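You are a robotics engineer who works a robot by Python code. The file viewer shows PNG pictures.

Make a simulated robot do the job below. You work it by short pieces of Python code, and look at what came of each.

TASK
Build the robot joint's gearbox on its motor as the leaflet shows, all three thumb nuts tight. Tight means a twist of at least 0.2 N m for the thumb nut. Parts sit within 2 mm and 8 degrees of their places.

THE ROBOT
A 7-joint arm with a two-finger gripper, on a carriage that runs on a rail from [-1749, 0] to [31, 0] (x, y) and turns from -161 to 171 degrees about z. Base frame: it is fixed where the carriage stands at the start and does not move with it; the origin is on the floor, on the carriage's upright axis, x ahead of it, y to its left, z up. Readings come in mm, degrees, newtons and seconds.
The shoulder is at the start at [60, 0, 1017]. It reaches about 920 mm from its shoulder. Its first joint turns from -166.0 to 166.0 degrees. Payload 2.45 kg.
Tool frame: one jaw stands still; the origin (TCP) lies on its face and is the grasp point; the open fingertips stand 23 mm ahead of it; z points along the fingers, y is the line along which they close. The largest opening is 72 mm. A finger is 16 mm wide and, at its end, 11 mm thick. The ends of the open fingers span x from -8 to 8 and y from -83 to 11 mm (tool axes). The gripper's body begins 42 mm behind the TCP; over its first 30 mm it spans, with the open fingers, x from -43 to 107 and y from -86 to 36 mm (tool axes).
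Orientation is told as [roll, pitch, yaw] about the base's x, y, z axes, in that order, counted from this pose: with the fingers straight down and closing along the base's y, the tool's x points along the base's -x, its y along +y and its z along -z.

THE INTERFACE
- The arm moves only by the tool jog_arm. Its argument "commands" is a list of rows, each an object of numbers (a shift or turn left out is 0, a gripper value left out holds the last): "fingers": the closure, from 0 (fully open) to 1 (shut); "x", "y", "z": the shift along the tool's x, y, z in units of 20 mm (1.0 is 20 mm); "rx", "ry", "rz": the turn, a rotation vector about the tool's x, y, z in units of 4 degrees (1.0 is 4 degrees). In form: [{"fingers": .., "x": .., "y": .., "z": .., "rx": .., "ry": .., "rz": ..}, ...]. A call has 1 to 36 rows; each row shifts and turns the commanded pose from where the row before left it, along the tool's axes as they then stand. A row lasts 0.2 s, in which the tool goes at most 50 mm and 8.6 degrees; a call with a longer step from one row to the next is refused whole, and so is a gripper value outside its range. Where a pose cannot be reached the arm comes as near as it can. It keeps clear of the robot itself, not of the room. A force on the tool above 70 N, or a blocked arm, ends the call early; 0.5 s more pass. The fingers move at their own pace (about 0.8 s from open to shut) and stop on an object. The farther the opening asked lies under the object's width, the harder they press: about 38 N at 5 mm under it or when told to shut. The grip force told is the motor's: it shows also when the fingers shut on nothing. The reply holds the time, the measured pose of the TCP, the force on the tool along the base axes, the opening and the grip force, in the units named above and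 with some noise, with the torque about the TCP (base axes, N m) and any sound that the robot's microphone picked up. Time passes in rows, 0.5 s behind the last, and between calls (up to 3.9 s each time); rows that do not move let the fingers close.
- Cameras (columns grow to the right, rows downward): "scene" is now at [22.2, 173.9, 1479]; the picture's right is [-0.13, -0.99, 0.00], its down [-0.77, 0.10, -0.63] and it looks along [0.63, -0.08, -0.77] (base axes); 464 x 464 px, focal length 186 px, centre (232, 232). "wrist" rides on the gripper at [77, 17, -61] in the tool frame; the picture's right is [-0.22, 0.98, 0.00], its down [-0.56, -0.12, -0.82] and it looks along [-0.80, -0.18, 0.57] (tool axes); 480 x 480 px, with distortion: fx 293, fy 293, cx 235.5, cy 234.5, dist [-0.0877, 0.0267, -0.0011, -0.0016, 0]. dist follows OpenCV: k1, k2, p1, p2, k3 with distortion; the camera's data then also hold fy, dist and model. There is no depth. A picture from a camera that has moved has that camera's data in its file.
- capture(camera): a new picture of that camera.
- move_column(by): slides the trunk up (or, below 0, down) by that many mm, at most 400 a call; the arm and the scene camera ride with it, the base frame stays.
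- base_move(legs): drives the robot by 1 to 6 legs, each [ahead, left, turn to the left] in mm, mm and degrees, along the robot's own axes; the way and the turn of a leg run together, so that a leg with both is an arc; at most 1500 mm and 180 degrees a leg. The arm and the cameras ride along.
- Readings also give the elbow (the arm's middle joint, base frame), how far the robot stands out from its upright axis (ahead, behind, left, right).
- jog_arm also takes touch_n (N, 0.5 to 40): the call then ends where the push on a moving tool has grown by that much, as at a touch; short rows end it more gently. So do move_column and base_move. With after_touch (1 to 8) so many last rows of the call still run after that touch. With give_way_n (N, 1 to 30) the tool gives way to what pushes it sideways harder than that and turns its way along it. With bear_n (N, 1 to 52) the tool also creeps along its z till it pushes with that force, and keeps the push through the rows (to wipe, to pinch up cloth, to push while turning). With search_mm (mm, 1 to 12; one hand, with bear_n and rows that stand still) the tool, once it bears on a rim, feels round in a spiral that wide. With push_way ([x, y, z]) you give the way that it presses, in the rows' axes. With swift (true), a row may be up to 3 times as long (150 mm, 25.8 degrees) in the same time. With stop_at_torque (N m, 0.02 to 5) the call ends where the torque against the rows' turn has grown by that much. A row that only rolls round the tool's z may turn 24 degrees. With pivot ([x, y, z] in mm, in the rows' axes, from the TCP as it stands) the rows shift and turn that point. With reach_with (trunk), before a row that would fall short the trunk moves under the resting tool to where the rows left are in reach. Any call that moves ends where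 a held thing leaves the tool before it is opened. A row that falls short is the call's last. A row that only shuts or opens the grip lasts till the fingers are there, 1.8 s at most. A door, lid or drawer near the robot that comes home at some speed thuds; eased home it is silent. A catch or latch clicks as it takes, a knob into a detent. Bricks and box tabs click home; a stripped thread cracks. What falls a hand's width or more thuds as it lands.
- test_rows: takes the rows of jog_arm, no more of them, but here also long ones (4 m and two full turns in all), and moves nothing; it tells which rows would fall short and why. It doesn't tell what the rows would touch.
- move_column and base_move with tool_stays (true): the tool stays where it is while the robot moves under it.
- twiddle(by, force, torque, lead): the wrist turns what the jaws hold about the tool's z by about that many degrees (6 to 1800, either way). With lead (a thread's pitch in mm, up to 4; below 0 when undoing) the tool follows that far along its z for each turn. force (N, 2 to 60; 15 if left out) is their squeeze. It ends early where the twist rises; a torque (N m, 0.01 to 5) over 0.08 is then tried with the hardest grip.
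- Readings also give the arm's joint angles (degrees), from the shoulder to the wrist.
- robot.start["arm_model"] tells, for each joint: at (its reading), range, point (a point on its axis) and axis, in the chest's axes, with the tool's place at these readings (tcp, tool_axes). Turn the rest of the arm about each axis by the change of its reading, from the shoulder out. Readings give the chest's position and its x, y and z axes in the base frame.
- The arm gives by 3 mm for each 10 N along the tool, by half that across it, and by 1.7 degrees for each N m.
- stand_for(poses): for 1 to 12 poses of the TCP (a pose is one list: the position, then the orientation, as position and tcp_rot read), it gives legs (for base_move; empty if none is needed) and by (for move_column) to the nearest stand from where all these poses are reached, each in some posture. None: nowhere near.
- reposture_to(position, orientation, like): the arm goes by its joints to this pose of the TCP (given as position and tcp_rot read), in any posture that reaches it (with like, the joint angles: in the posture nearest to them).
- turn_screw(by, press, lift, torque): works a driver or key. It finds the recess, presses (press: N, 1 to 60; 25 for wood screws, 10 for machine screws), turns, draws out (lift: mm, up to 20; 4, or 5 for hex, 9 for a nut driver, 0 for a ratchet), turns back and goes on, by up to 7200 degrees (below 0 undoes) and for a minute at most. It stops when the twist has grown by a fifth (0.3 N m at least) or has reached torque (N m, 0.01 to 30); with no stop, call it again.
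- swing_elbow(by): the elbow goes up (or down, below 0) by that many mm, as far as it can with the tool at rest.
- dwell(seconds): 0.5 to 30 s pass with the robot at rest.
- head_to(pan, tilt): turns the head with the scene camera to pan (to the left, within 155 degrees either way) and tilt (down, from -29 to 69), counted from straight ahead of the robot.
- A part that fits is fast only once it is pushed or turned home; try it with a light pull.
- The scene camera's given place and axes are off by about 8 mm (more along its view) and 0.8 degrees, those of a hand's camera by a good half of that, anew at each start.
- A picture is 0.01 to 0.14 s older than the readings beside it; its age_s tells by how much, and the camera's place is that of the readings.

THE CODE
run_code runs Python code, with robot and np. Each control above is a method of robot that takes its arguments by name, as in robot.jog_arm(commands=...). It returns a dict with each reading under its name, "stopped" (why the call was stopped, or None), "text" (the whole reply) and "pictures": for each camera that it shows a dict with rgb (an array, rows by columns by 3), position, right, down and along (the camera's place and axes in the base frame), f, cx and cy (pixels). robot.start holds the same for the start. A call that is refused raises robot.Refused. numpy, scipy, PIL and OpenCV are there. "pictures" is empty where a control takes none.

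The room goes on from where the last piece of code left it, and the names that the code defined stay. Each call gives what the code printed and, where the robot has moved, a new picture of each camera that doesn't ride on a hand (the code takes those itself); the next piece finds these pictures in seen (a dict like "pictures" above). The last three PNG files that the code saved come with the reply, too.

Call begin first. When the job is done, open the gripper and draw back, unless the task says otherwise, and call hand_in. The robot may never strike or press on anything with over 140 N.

Request:
begin()

```text
The code runs in /workdir/runs/start0.
t: 0.0
position: [310.2, 257.8, 1186.4]
tcp_rot: [0.0, -0.1, 0.0]
wrist_force: [-0.4, -1.1, 0.0]
torque: [0.01, 0.03, -0.01]
opening: 71.8
finger_force: 0.0
joint angles: [-50.6, -0.2, -4.7, 106.7, -25.6, 87.4, 20.4]
elbow: [87.9, 29.8, 1422.8]
trunk travel left (down, up): [-500.0, 90.0]
robot x, y, heading: [1.1, -0.5, -0.1]
stands out: [366.0, 1959.0, 318.0, 218.0]
chest position: [-0.1, -0.7, 1016.4]
chest axes: [[1.0, 0.0, 0.0], [0.0, 1.0, 0.0], [0.0, 0.0, 1.0]]
head pan, tilt: [-7.4, 50.8]
at 0 s; pictures: scene
```

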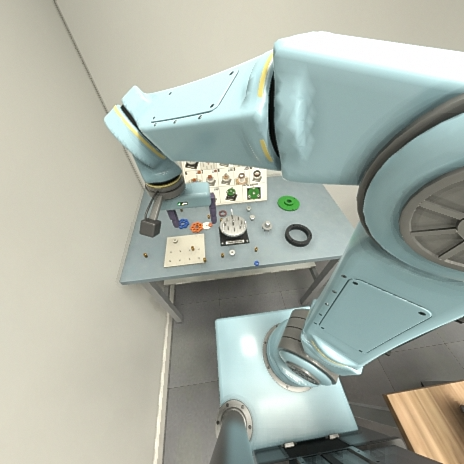

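```python
import json
from PIL import Image
s=robot.start
for k,v in s.items():
    if k!='pictures': print(k,':',v)
for k,v in s['pictures'].items():
    print(k,{a:b for a,b in v.items() if a!='rgb'})
r=robot.capture(camera='wrist')
print(r['text'])
p=r['pictures']['wrist']
print({a:b for a,b in p.items() if a!='rgb'})
Image.fromarray(p['rgb']).resize((960,960),Image.LANCZOS).save('w.png')
Image.fromarray(s['pictures']['scene']['rgb']).crop((110,140,350,300)).resize((1440,960),Image.LANCZOS).save('s.png')
```

```text
stopped : None
text : t: 0.0
position: [310.2, 257.8, 1186.4]
tcp_rot: [0.0, -0.1, 0.0]
wrist_force: [-0.4, -1.1, 0.0]
torque: [0.01, 0.03, -0.01]
opening: 71.8
finger_force: 0.0
joint angles: [-50.6, -0.2, -4.7, 106.7, -25.6, 87.4, 20.4]
elbow: [87.9, 29.8, 1422.8]
trunk travel left (down, up): [-500.0, 90.0]
robot x, y, heading: [1.1, -0.5, -0.1]
stands out: [366.0, 1959.0, 318.0, 218.0]
chest position: [-0.1, -0.7, 1016.4]
chest axes: [[1.0, 0.0, 0.0], [0.0, 1.0, 0.0], [0.0, 0.0, 1.0]]
head pan, tilt: [-7.4, 50.8]
t : 0.0
position : [310.2, 257.8, 1186.4]
tcp_rot : [0.0, -0.1, 0.0]
wrist_force : [-0.4, -1.1, 0.0]
torque : [0.01, 0.03, -0.01]
opening : 71.8
finger_force : 0.0
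joint angles : [-50.6, -0.2, -4.7, 106.7, -25.6, 87.4, 20.4]
elbow : [87.9, 29.8, 1422.8]
trunk travel left (down, up) : [-500.0, 90.0]
robot x, y, heading : [1.1, -0.5, -0.1]
stands out : [366.0, 1959.0, 318.0, 218.0]
chest position : [-0.1, -0.7, 1016.4]
chest axes : [[1.0, 0.0, 0.0], [0.0, 1.0, 0.0], [0.0, 0.0, 1.0]]
head pan, tilt : [-7.4, 50.8]
arm_model : {'at': [-50.62, -0.18, -4.67, 106.66, -25.57, 87.43, 20.4], 'range': [[-164.0, 164.0], [-84.0, 118.0], [-147.0, 147.0], [2.0, 147.0], [-164.0, 164.0], [-164.0, 164.0], [-172.0, 172.0]], 'point': [[60.0, 0.0, -168.4], [60.0, 0.0, 0.0], [59.8, -0.3, 121.8], [85.8, 26.5, 406.0], [162.5, 105.8, 413.3], [309.5, 257.7, 350.7], [309.5, 257.7, 280.7]], 'axis': [[0.0, 0.0, -1.0], [-0.773, 0.6345, 0.0], [-0.002, -0.0024, 1.0], [-0.7187, 0.6953, 0.0002], [0.6667, 0.6892, -0.2838], [-0.3017, 0.8117, -0.5002], [0.0, 0.0, -1.0]], 'slides': [False, False, False, False, False, False, False], 'tcp': [309.5, 257.7, 169.1], 'tool_axes': [[-1.0, 0.0001, 0.0], [0.0001, 1.0, 0.0], [0.0, 0.0, -1.0]]}
scene {'position': array([  22.2,  173.9, 1479. ]), 'right': array([-0.1283, -0.9917,  0.    ]), 'down': array([-0.7683,  0.0994, -0.6323]), 'along': array([ 0.6271, -0.0811, -0.7747]), 'f': 185.8, 'cx': 232.0, 'cy': 232.0, 'age_s': 0.097}
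wrist {'position': array([ 233.8,  273. , 1248.8]), 'right': array([0.2164, 0.9763, 0.0018]), 'down': array([ 0.5588, -0.1255,  0.8198]), 'along': array([ 0.8005, -0.1764, -0.5727]), 'f': 293.0, 'cx': 235.5, 'cy': 234.5, 'fy': 293.0, 'dist': array([-0.0877,  0.0267, -0.0011, -0.0016,  0.    ]), 'model': 'radial', 'age_s': 0.082}
taken
{'position': array([ 233.8,  273. , 1248.8]), 'right': array([0.2164, 0.9763, 0.0018]), 'down': array([ 0.5588, -0.1255,  0.8198]), 'along': array([ 0.8005, -0.1764, -0.5727]), 'f': 293.0, 'cx': 235.5, 'cy': 234.5, 'fy': 293.0, 'dist': array([-0.0877,  0.0267, -0.0011, -0.0016,  0.    ]), 'model': 'radial', 'age_s': 0.082}
at 0 s; pictures: w.png, s.png
```

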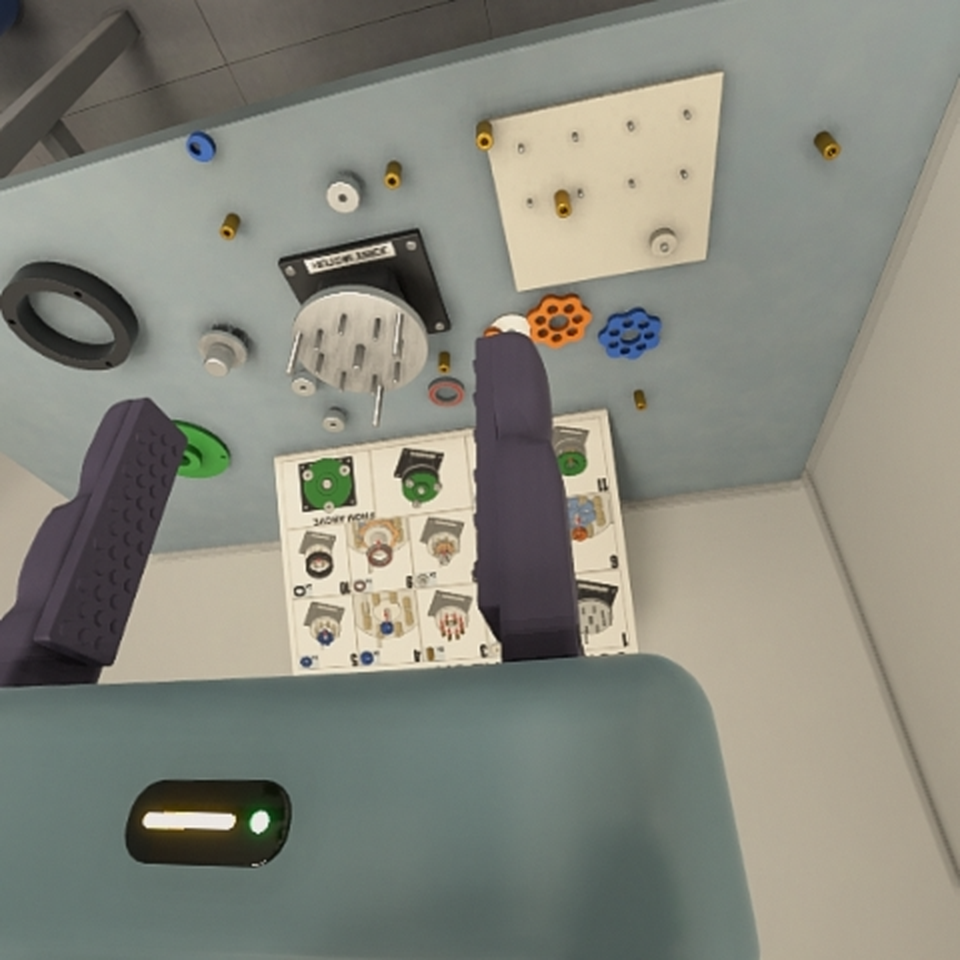

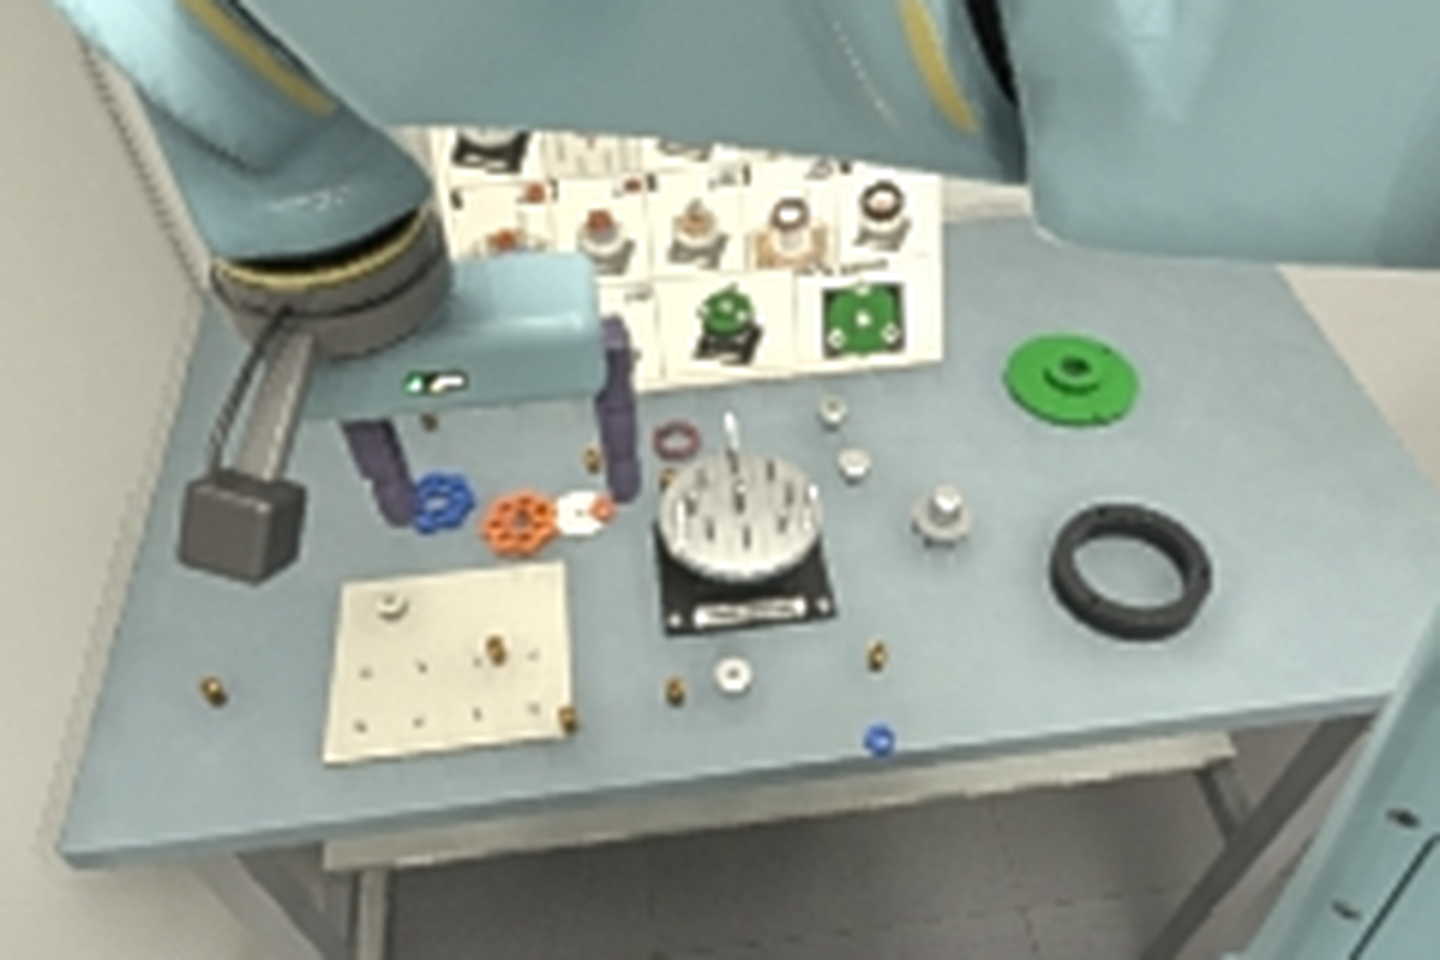

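```python
import cv2, time
from scipy.spatial.transform import Rotation as Rot
R0=np.diag([-1.,1,-1])
def rpy2R(rpy): return Rot.from_euler('xyz',rpy,degrees=True).as_matrix()@R0
def R2rpy(R): return Rot.from_matrix(R@R0).as_euler('xyz',degrees=True)
def ray(p,u,v):
    if 'dist' in p:
        K=np.array([[p['f'],0,p['cx']],[0,p['fy'],p['cy']],[0,0,1.]])
        xy=cv2.undistortPointsIter(np.array([[[u,v]]],float),K,np.array(p['dist']),None,None,(cv2.TERM_CRITERIA_COUNT|cv2.TERM_CRITERIA_EPS,50,1e-9))[0,0]
    else: xy=[(u-p['cx'])/p['f'],(v-p['cy'])/p['f']]
    d=p['along']+xy[0]*p['right']+xy[1]*p['down']
    return np.array(p['position'],float),d/np.linalg.norm(d)
def proj(p,X):
    X=np.atleast_2d(np.array(X,float))-p['position']
    x=X@p['right'];y=X@p['down'];z=X@p['along']
    x=x/z;y=y/z
    if 'dist' in p:
        k1,k2,p1,p2,k3=p['dist']; r2=x*x+y*y
        f=1+k1*r2+k2*r2**2+k3*r2**3
        x,y=x*f+2*p1*x*y+p2*(r2+2*x*x), y*f+p1*(r2+2*y*y)+2*p2*x*y
    return np.stack([p['cx']+p['f']*x,p['cy']+p.get('fy',p['f'])*y],1)
def onz(p,u,v,z):
    o,d=ray(p,u,v); return o+d*(z-o[2])/d[2]
def tri(obs):
    A=np.zeros((3,3));b=np.zeros(3);rs=[]
    for p,u,v in obs:
        o,d=ray(p,u,v);M=np.eye(3)-np.outer(d,d);A+=M;b+=M@o;rs.append((o,M))
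    X=np.linalg.solve(A,b)
    return X,[round(float(np.linalg.norm(M@(X-o))),2) for o,M in rs]
ps=s['pictures']['scene'];pw=p
def S(u,v): return (ps,110+u/6-.5,140+v/6-.5)
def W(u,v): return (pw,u/2-.25,v/2-.25)
for n,a,b in [('bluecam',(880,740),(200,146)),('b1',(877,655),(230,226)),('nut',(732,675),(343,194)),('b2',(675,690),(393,175)),('b5',(213,690),(826,146)),('orange',(520,520),(558,320)),('blue',(443,502),(630,334)),('ring',(1132,568),(68,315)),('leafL',(941,358),(275,458)),('motor',(741,512),(360,338)),('tray',(325,763),(723,73))]:
    print(n,tri([S(*a),W(*b)]))
```

```text
bluecam (array([397.49282213,  23.46814971, 795.14229881]), [0.14, 0.14])
b1 (array([463.61709551,  12.21674915, 800.21568439]), [0.84, 0.84])
nut (array([454.98880225, 120.28127408, 808.42178283]), [0.61, 0.61])
b2 (array([453.59438927, 161.67325109, 799.13440718]), [0.62, 0.62])
b5 (array([482.1531125 , 481.73526132, 822.40227655]), [2.77, 2.77])
orange (array([651.28330129, 273.65428901, 775.46502368]), [0.7, 0.7])
blue (array([780.04278792, 362.93413782, 673.12322651]), [2.42, 2.42])
ring (array([ 511.82569684, -197.87350467,  804.43808203]), [3.39, 3.39])
leafL (array([ 790.90907693, -119.14565666,  789.97583115]), [0.33, 0.33])
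motor (array([562.87042614,  99.48236416, 857.6882126 ]), [1.95, 1.95])
tray (array([437.71799297, 413.70924759, 780.0555082 ]), [3.12, 3.12])
at 0 s; pictures: none, as the robot has not moved
```

```python
last=dict(s)
def upd(r):
    global last
    if 'position' in r: last=r
    return r
def pose(): return np.array(last['position'],float), rpy2R(last['tcp_rot'])
def brief(r,tag=''):
    print(tag,'t',r.get('t'),'p',r.get('position'),'rot',r.get('tcp_rot'),'F',r.get('wrist_force'),'T',r.get('torque'),'op',r.get('opening'),'ff',r.get('finger_force'),'STOP:' if r.get('stopped') else '',r.get('stopped') or '')
def mkrows(p0,Ra,p1,Rb,step=40,astep=7.5,n=None):
    p0=np.array(p0,float);p1=np.array(p1,float)
    rv=Rot.from_matrix(Ra.T@Rb).as_rotvec()
    if n is None: n=int(max(1,np.ceil(np.linalg.norm(p1-p0)/step),np.ceil(np.degrees(np.linalg.norm(rv))/astep)))
    rows=[];R=Ra.copy()
    for i in range(n):
        d=R.T@((p1-p0)/n)/20; w=np.degrees(rv/n)/4
        rows.append(dict(x=float(d[0]),y=float(d[1]),z=float(d[2]),rx=float(w[0]),ry=float(w[1]),rz=float(w[2])))
        R=R@Rot.from_rotvec(rv/n).as_matrix()
    return rows
def go(p=None,rpy=None,step=40,astep=7.5,v=True,test=False,fingers=None,**kw):
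    p0,Ra=pose()
    p1=p0 if p is None else np.array(p,float)
    Rb=Ra if rpy is None else (rpy2R(rpy) if np.ndim(rpy)==1 else rpy)
    rows=mkrows(p0,Ra,p1,Rb,step,astep)
    if test:
        r=robot.test_rows(commands=rows[:36]); print(r['text']); return r
    if fingers is not None: rows[0]['fingers']=fingers
    for i in range(0,len(rows),36):
        r=upd(robot.jog_arm(commands=rows[i:i+36],**kw))
        if r['stopped']: break
    if v or r['stopped']: brief(r)
    return r
pics={}
def cap(name=None,cam='wrist'):
    r=robot.capture(camera=cam); p=r['pictures'][cam]
    p=dict(p); p['tcp']=np.array(last['position']); p['rot']=np.array(last['tcp_rot'])
    if name: pics[name]=p
    return p
def show(p,fn='w.png',sc=2,box=None,rot=False):
    im=Image.fromarray(p['rgb'] if isinstance(p,dict) else p)
    if box: im=im.crop(box)
    im=im.resize((int(im.width*sc),int(im.height*sc)),Image.LANCZOS)
    if rot: im=im.rotate(180)
    im.save(fn)
go([480,170,1150],[0,-30,0],test=True)
r=go([480,170,1150],[0,-30,0])
print(r['text'])
show(cap('l0'),rot=True)
```

```text
every row is in reach
 t 1.5 p [479.6, 169.5, 1150.4] rot [0.1, -29.8, 0.2] F [0.2, -0.3, -0.5] T [-0.01, -0.02, 0.01] op 71.8 ff 0.1  
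t: 1.5
position: [479.6, 169.5, 1150.4]
tcp_rot: [0.1, -29.8, 0.2]
wrist_force: [0.2, -0.3, -0.5]
torque: [-0.01, -0.02, 0.01]
opening: 71.8
finger_force: 0.1
joint angles: [-39.4, 3.6, -12.9, 113.2, -31.2, 44.0, 28.0]
elbow: [112.0, 33.4, 1418.7]
joints allow a turn about the tool's z of: [140.0, -200.0]
trunk travel left (down, up): [-500.0, 90.0]
robot x, y, heading: [1.1, -0.5, -0.1]
stands out: [498.0, 1959.0, 232.0, 219.0]
chest position: [-0.4, -0.8, 1016.4]
chest axes: [[1.0, 0.0, 0.0003], [0.0, 1.0, 0.0001], [-0.0003, -0.0001, 1.0]]
head pan, tilt: [-7.4, 50.8]
at 2 s; pictures: scene, w.png
```

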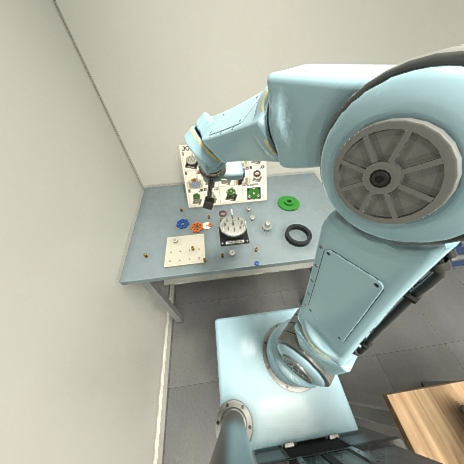

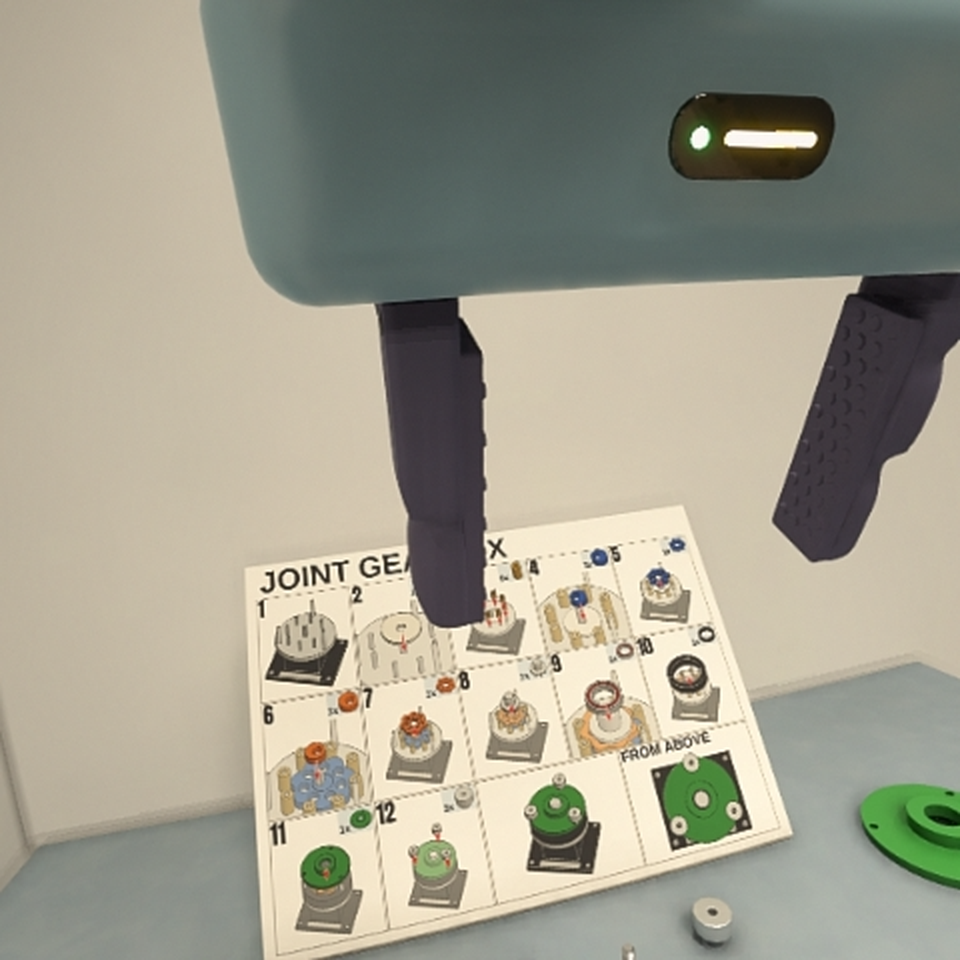

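```python
l0=pics['l0']
def WR(p,u,v,sc=2): return (p,479-(u+.5)/sc+.5,479-(v+.5)/sc+.5)
ps2=seen['scene']
Image.fromarray(ps2['rgb']).crop((110,120,350,280)).resize((1440,960),Image.LANCZOS).save('s.png')
print(tri([WR(l0,791,834),W(275,458),S(941,358)]))
print(tri([WR(l0,245,567),(ps2,179,145)]))
print(tri([WR(l0,712,912),W(333,420)]))
print(tri([WR(l0,745,722),W(288,530)]))
```

```text
(array([ 785.95115452, -117.25512939,  793.91628929]), [1.37, 1.49, 0.16])
(array([ 878.32325273,  304.50362041, 1078.38532644]), [0.87, 0.87])
(array([765.07223797, -28.06398821, 762.2126953 ]), [0.15, 0.15])
(array([702.76077441, -23.30113433, 960.31914117]), [1.39, 1.39])
at 2 s; pictures: s.png
```

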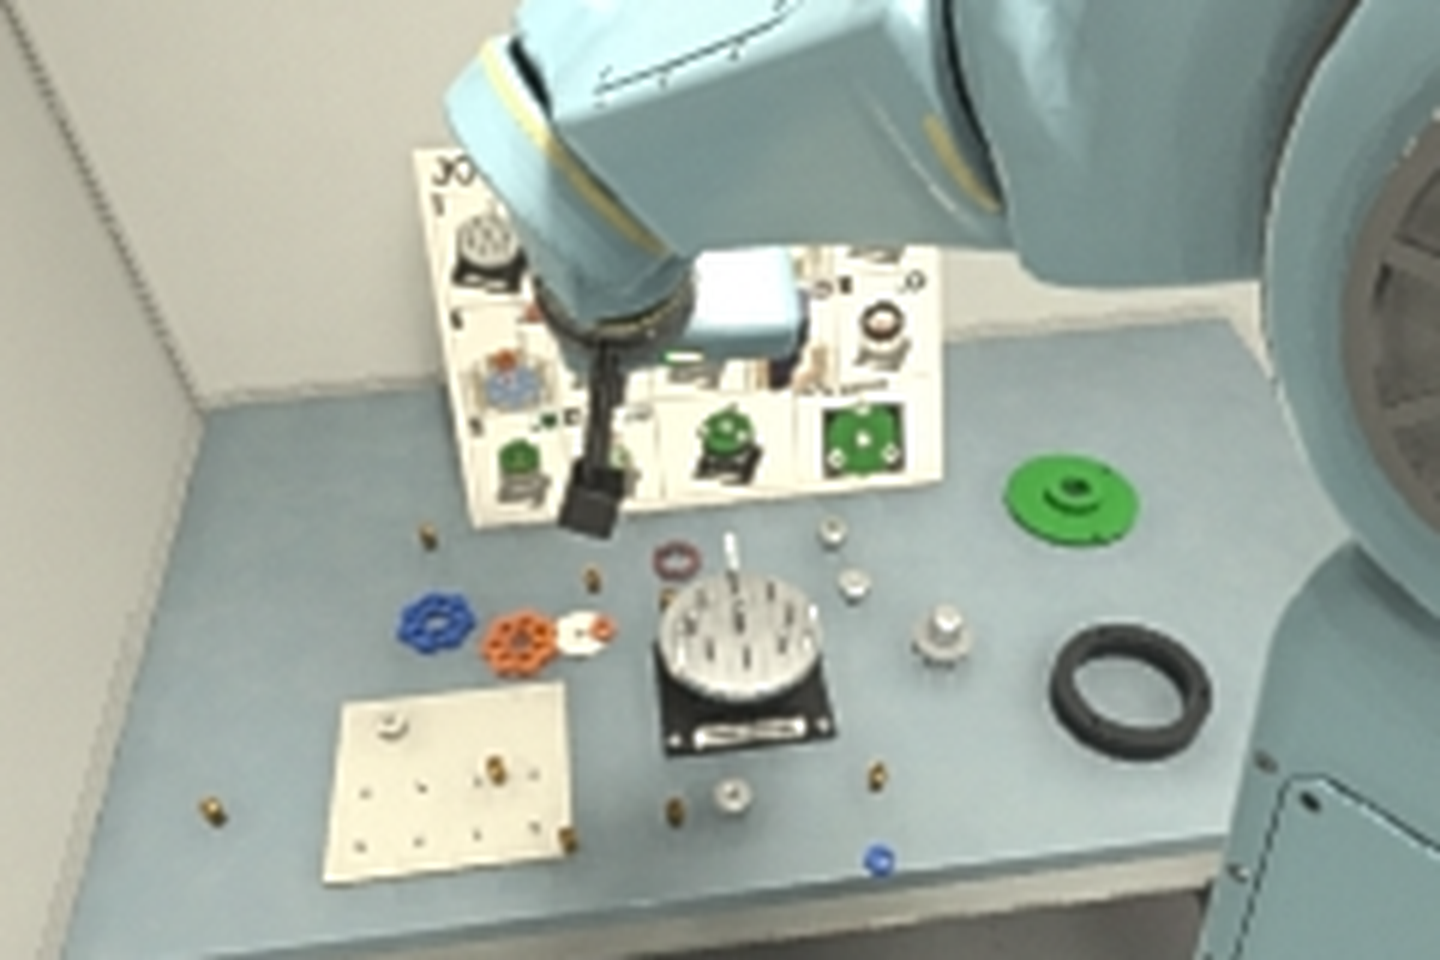

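```python
go([755,250,1090],[0,-30,0],test=True)
for i,y in enumerate([250,130,10]):
    go([755,y,1090],[0,-30,0],step=30)
    cap(f'la{i}')
    show(pics[f'la{i}'],f'w{i}.png',sc=3,box=(0,0,480,260),rot=True)
print(last['joint angles'])
```

```text
every row is in reach
 t 4.0 p [755.3, 249.2, 1089.6] rot [-0.2, -30.1, -0.2] F [-0.3, 0.1, -0.2] T [-0.05, 0.03, 0.0] op 71.8 ff 0.0  
 t 5.3 p [753.3, 130.2, 1088.7] rot [0.0, -30.2, 0.1] F [0.6, -0.4, -0.7] T [-0.01, 0.01, 0.02] op 71.8 ff 0.1  
 t 6.8 p [756.4, 10.5, 1091.1] rot [0.0, -29.7, 0.3] F [0.2, 0.6, 0.8] T [0.0, -0.01, 0.0] op 71.8 ff 0.0  
[-1.1, 39.1, -0.4, 68.2, -13.2, 50.1, -12.4]
at 7 s; pictures: scene, w0.png, w1.png, w2.png
```

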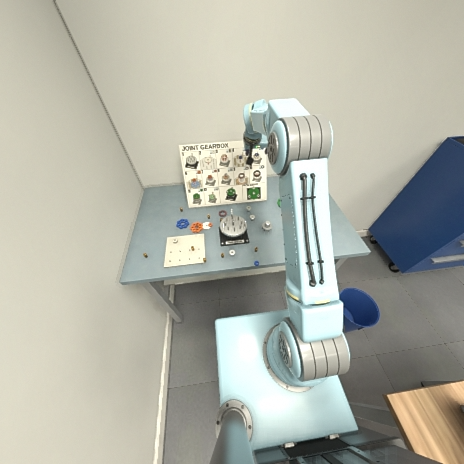

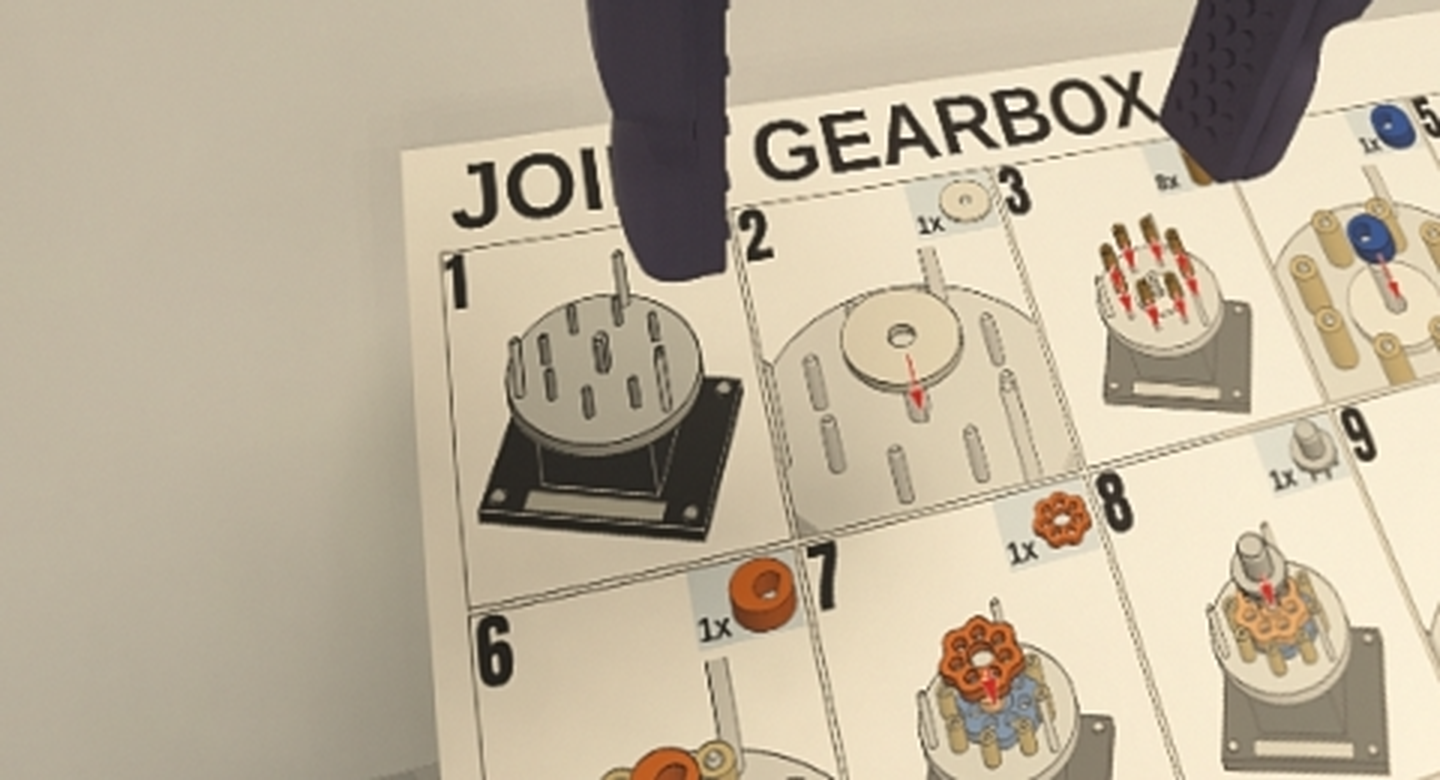

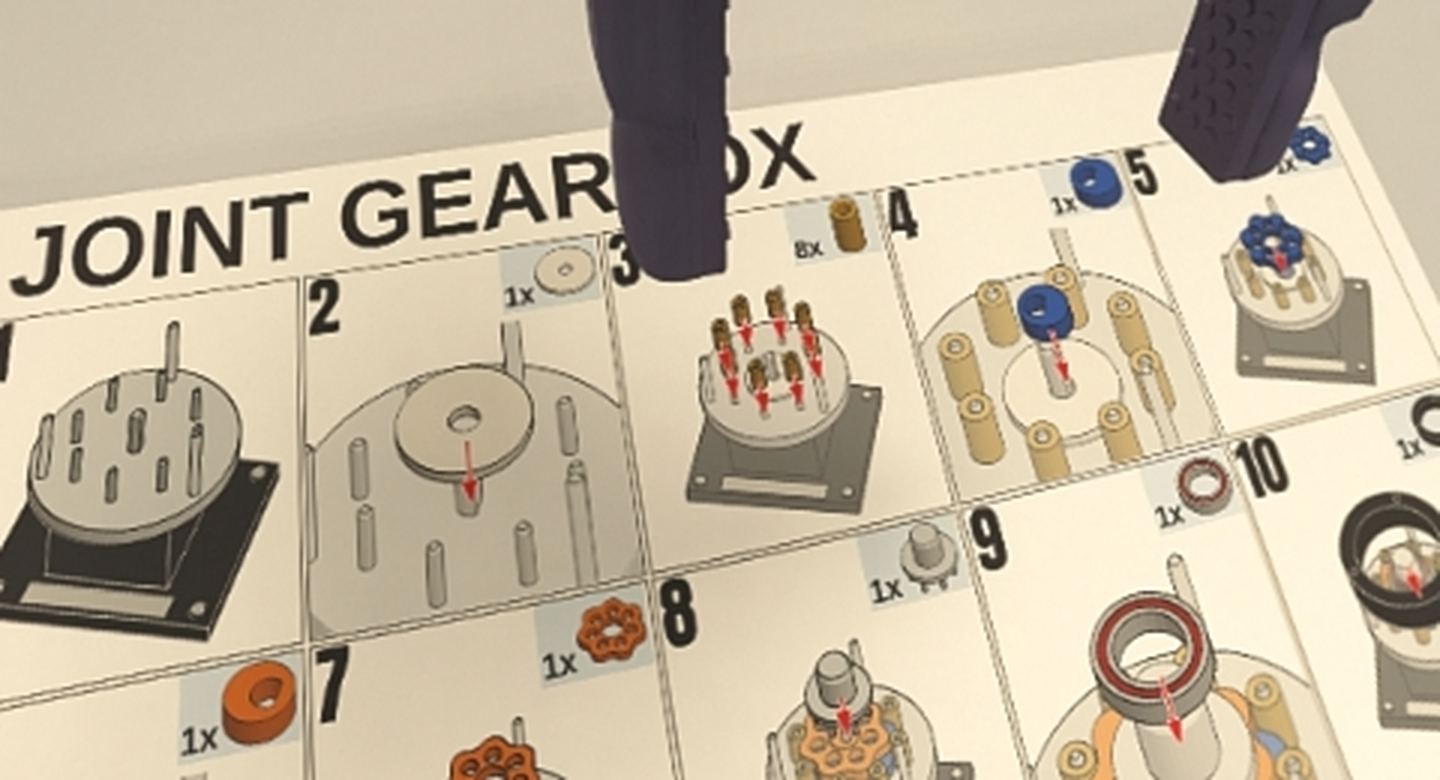

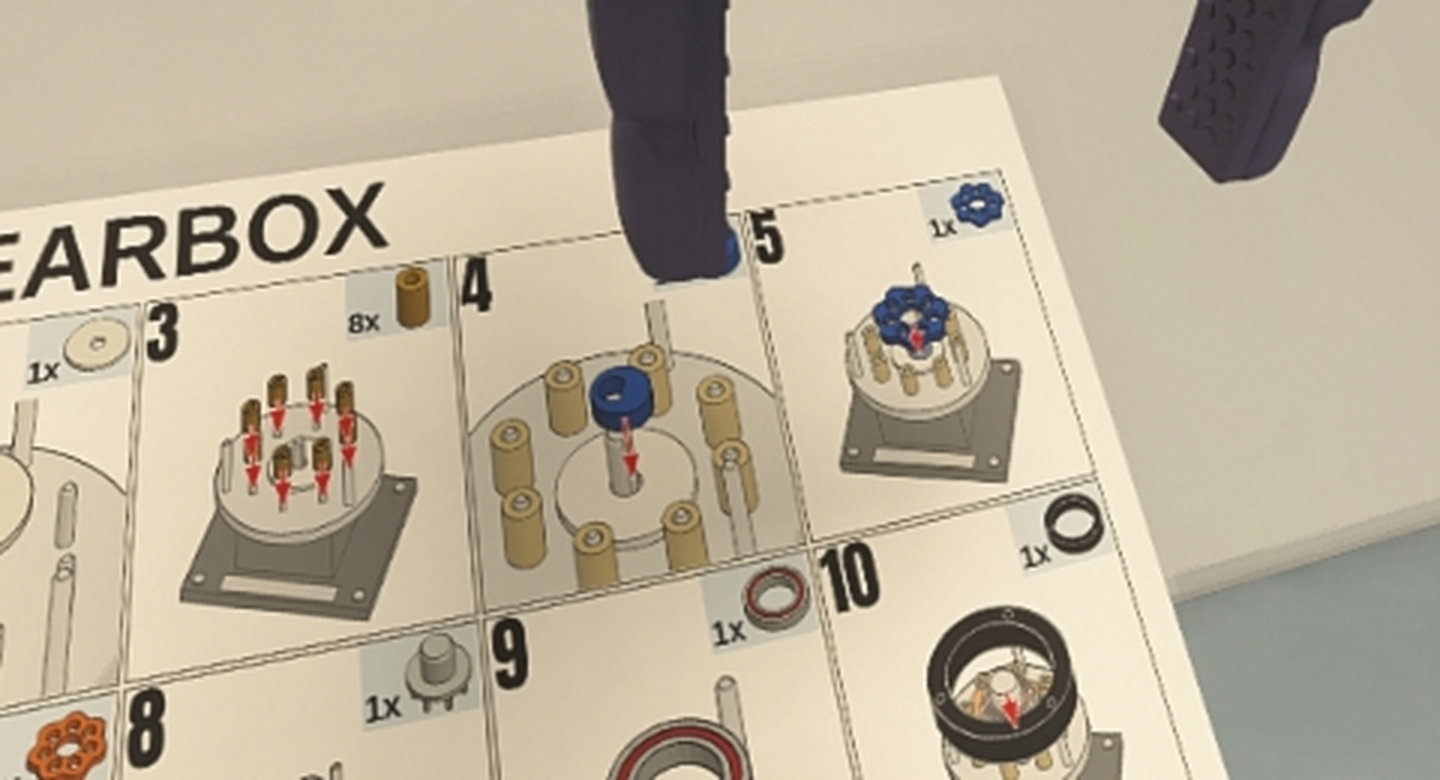

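```python
for i,y in enumerate([10,130,250]):
    go([730,y,990],[0,-30,0],step=30)
    cap(f'lb{i}')
    show(pics[f'lb{i}'],f'w{i}.png',sc=3,box=(0,0,480,260),rot=True)
print(last['joint angles'])
```

```text
t 7.9 p [729.4, 10.5, 989.5] rot [-0.1, -30.1, -0.3] F [1.2, 0.5, -0.3] T [0.03, 0.01, 0.01] op 71.8 ff 0.0  
 t 9.2 p [731.0, 127.5, 990.4] rot [0.4, -30.1, -0.6] F [-0.5, 1.1, -0.2] T [0.0, 0.0, -0.01] op 71.8 ff 0.3  
 t 10.7 p [729.7, 250.8, 990.3] rot [-0.2, -30.0, 0.1] F [-0.1, -1.7, -0.6] T [-0.01, -0.02, -0.01] op 71.8 ff 0.1  
[-30.2, 48.2, -13.2, 69.9, -13.8, 40.6, 15.4]
at 11 s; pictures: scene, w0.png, w1.png, w2.png
```

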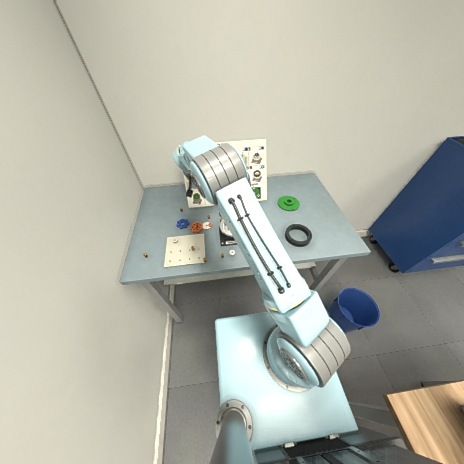

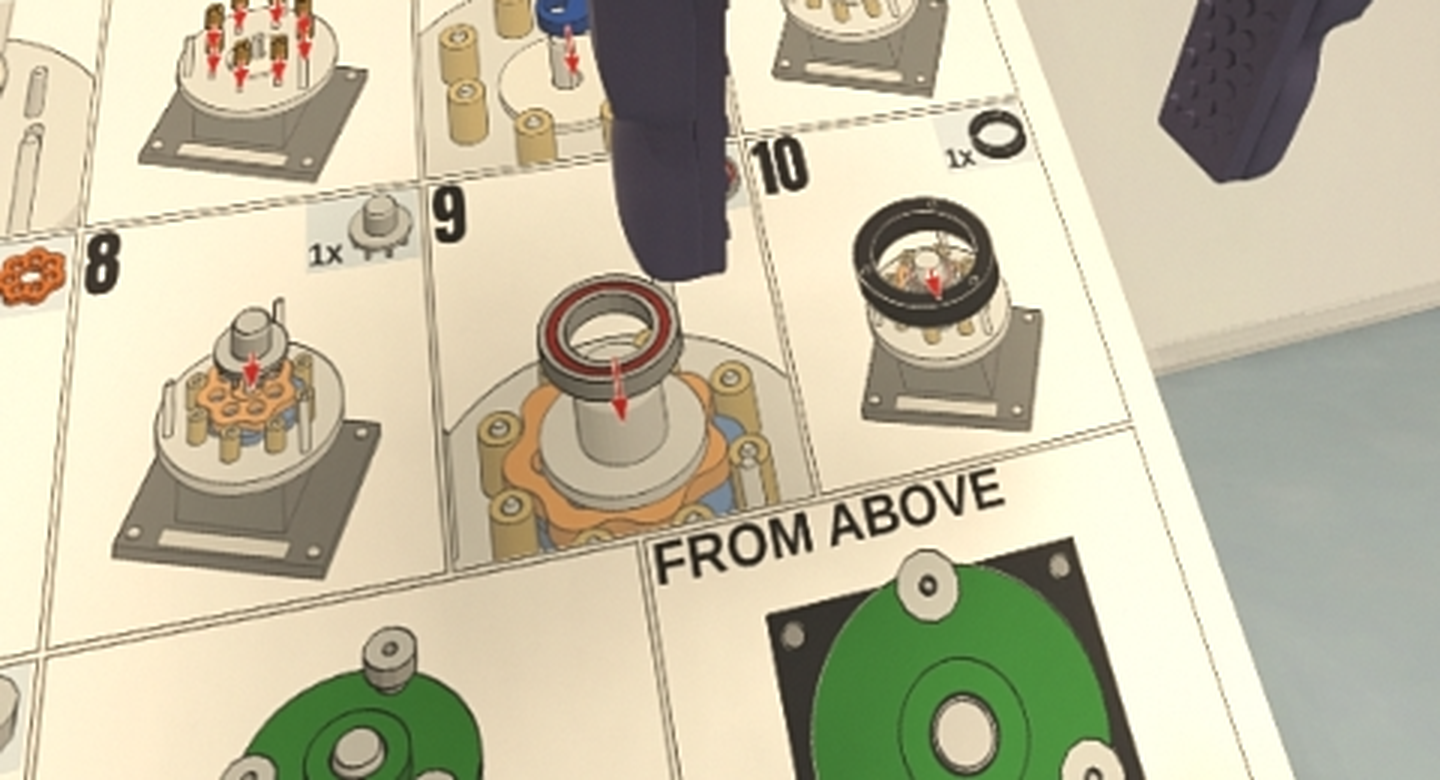

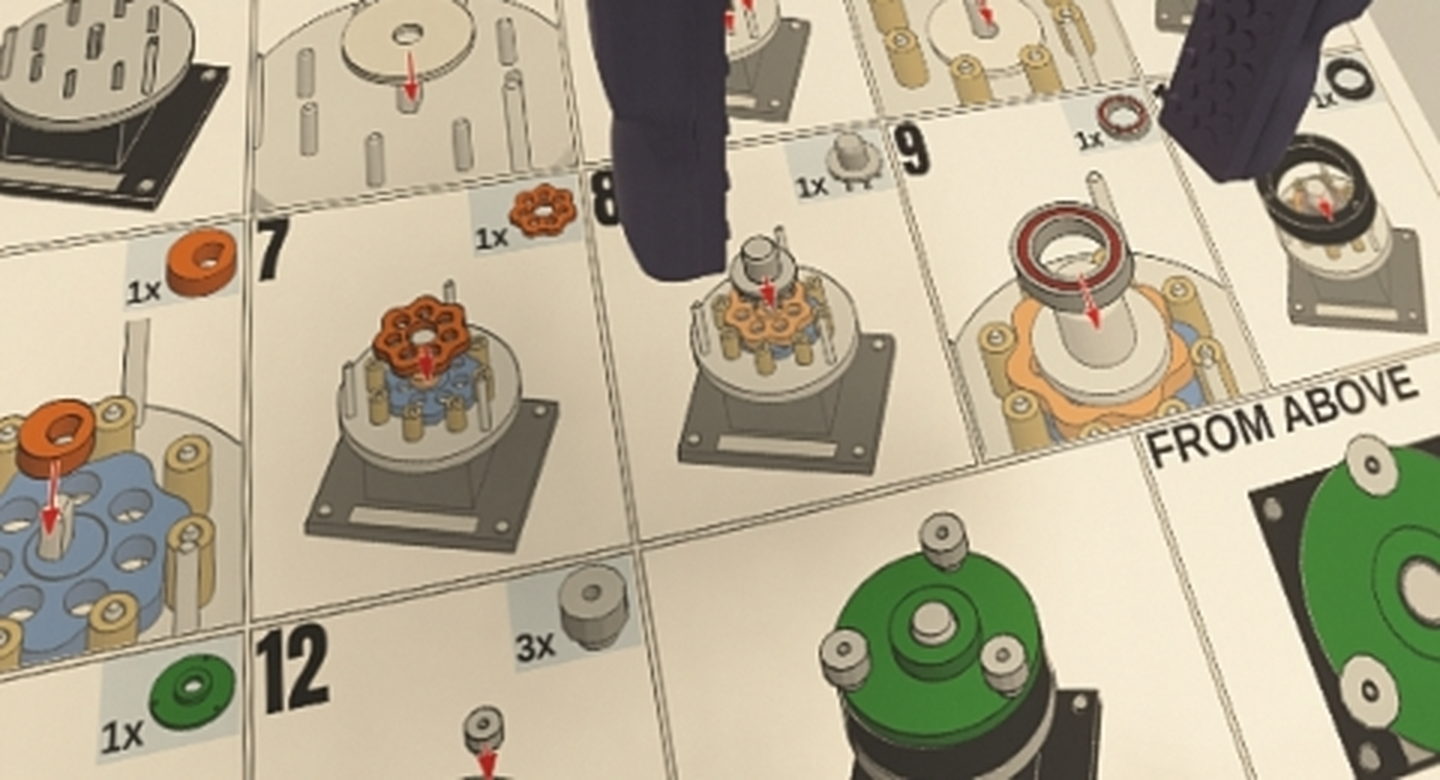

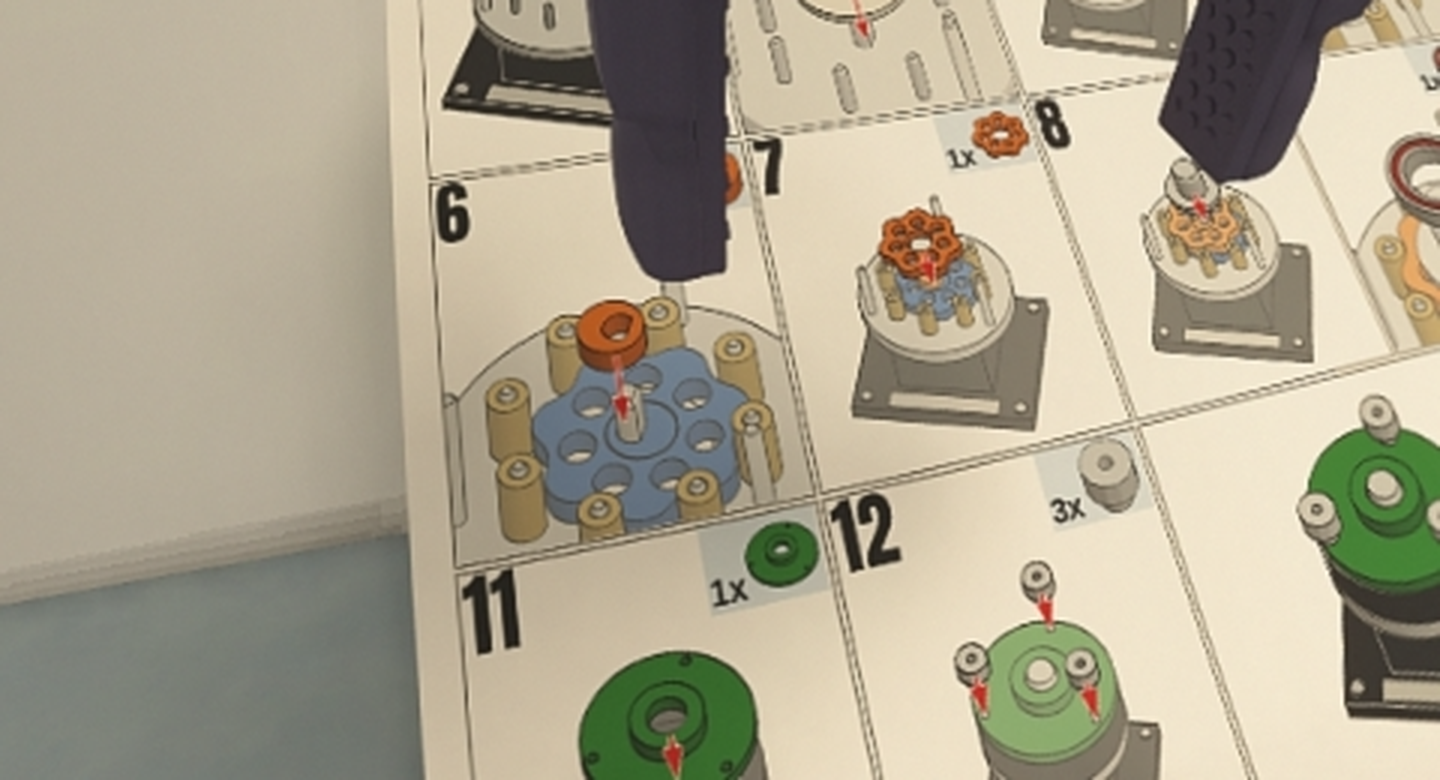

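```python
go([725,230,950],[0,-12,0],step=30)
show(cap('lc0'),'w0.png',sc=3,box=(0,0,480,260),rot=True)
go([720,60,980],[0,-10,0],step=30)
show(cap('lc1'),'w1.png',sc=3,box=(0,0,480,260),rot=True)
P=[];
for i in range(8):
    r=upd(robot.dwell(seconds=0.5)); P.append(r['position']+r['tcp_rot']+r['joint angles'])
print(np.array(P)); print(r['text'])
r=robot.capture(camera='wrist'); print(r.keys(), r['pictures']['wrist']['position'],r['pictures']['wrist']['along'])
r=robot.capture(camera='wrist'); print(r.keys(), r['pictures']['wrist']['position'],r['pictures']['wrist']['along'])
```

```text
t 11.7 p [724.4, 230.4, 950.5] rot [0.1, -12.0, 0.5] F [0.6, 0.5, 0.0] T [0.0, -0.01, -0.01] op 71.8 ff 0.1  
 t 13.4 p [719.4, 60.1, 979.8] rot [0.1, -10.0, 0.0] F [-0.1, -0.6, 0.2] T [-0.02, 0.02, -0.03] op 71.8 ff 0.0  
[[ 7.194e+02  6.030e+01  9.798e+02  1.000e-01 -1.000e+01  0.000e+00
  -8.100e+00  4.700e+01 -4.900e+00  6.900e+01 -1.370e+01  6.330e+01
  -1.390e+01]
 [ 7.194e+02  6.040e+01  9.798e+02  1.000e-01 -1.000e+01  0.000e+00
  -8.100e+00  4.700e+01 -4.900e+00  6.900e+01 -1.370e+01  6.330e+01
  -1.390e+01]
 [ 7.194e+02  6.040e+01  9.798e+02  1.000e-01 -1.000e+01  0.000e+00
  -8.100e+00  4.700e+01 -4.900e+00  6.900e+01 -1.370e+01  6.330e+01
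  -1.390e+01]
 [ 7.194e+02  6.040e+01  9.798e+02  1.000e-01 -1.000e+01  0.000e+00
  -8.100e+00  4.700e+01 -4.900e+00  6.900e+01 -1.370e+01  6.330e+01
  -1.390e+01]
 [ 7.194e+02  6.040e+01  9.798e+02  1.000e-01 -1.000e+01  0.000e+00
  -8.100e+00  4.700e+01 -4.900e+00  6.900e+01 -1.370e+01  6.330e+01
  -1.390e+01]
 [ 7.194e+02  6.040e+01  9.798e+02  1.000e-01 -1.000e+01  0.000e+00
  -8.100e+00  4.700e+01 -4.900e+00  6.900e+01 -1.370e+01  6.330e+01
  -1.390e+01]
 [ 7.194e+02  6.040e+01  9.798e+02  1.000e-01 -1.000e+01  0.000e+00
  -8.100e+00  4.700e+01 -4.900e+00  6.900e+01 -1.370e+01  6.330e+01
  -1.390e+01]
 [ 7.194e+02  6.040e+01  9.798e+02  1.000e-01 -1.000e+01  0.000e+00
  -8.100e+00  4.700e+01 -4.900e+00  6.900e+01 -1.370e+01  6.330e+01
  -1.390e+01]]
t: 17.5
position: [719.4, 60.4, 979.8]
tcp_rot: [0.1, -10.0, 0.0]
wrist_force: [-0.2, -0.3, 0.0]
mean force: [-0.17, 0.15, 0.1]
torque: [-0.03, 0.02, 0.01]
opening: 71.8
finger_force: 0.0
joint angles: [-8.1, 47.0, -4.9, 69.0, -13.7, 63.3, -13.9]
elbow: [377.8, 43.2, 1266.4]
trunk travel left (down, up): [-500.0, 90.0]
robot x, y, heading: [1.1, -0.5, -0.1]
stands out: [754.0, 1959.0, 227.0, 218.0]
chest position: [-0.1, -0.7, 1016.4]
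chest axes: [[1.0, 0.0, 0.0], [0.0, 1.0, 0.0], [0.0, 0.0, 1.0]]
head pan, tilt: [-7.4, 50.8]
dict_keys(['stopped', 'text', 'taken', 'pictures']) [ 633.6   77.3 1027.3] [ 0.8878 -0.1776 -0.4247]
dict_keys(['stopped', 'text', 'taken', 'pictures']) [ 633.6   77.3 1027.3] [ 0.8878 -0.1776 -0.4247]
at 17 s; pictures: scene, w0.png, w1.png
```

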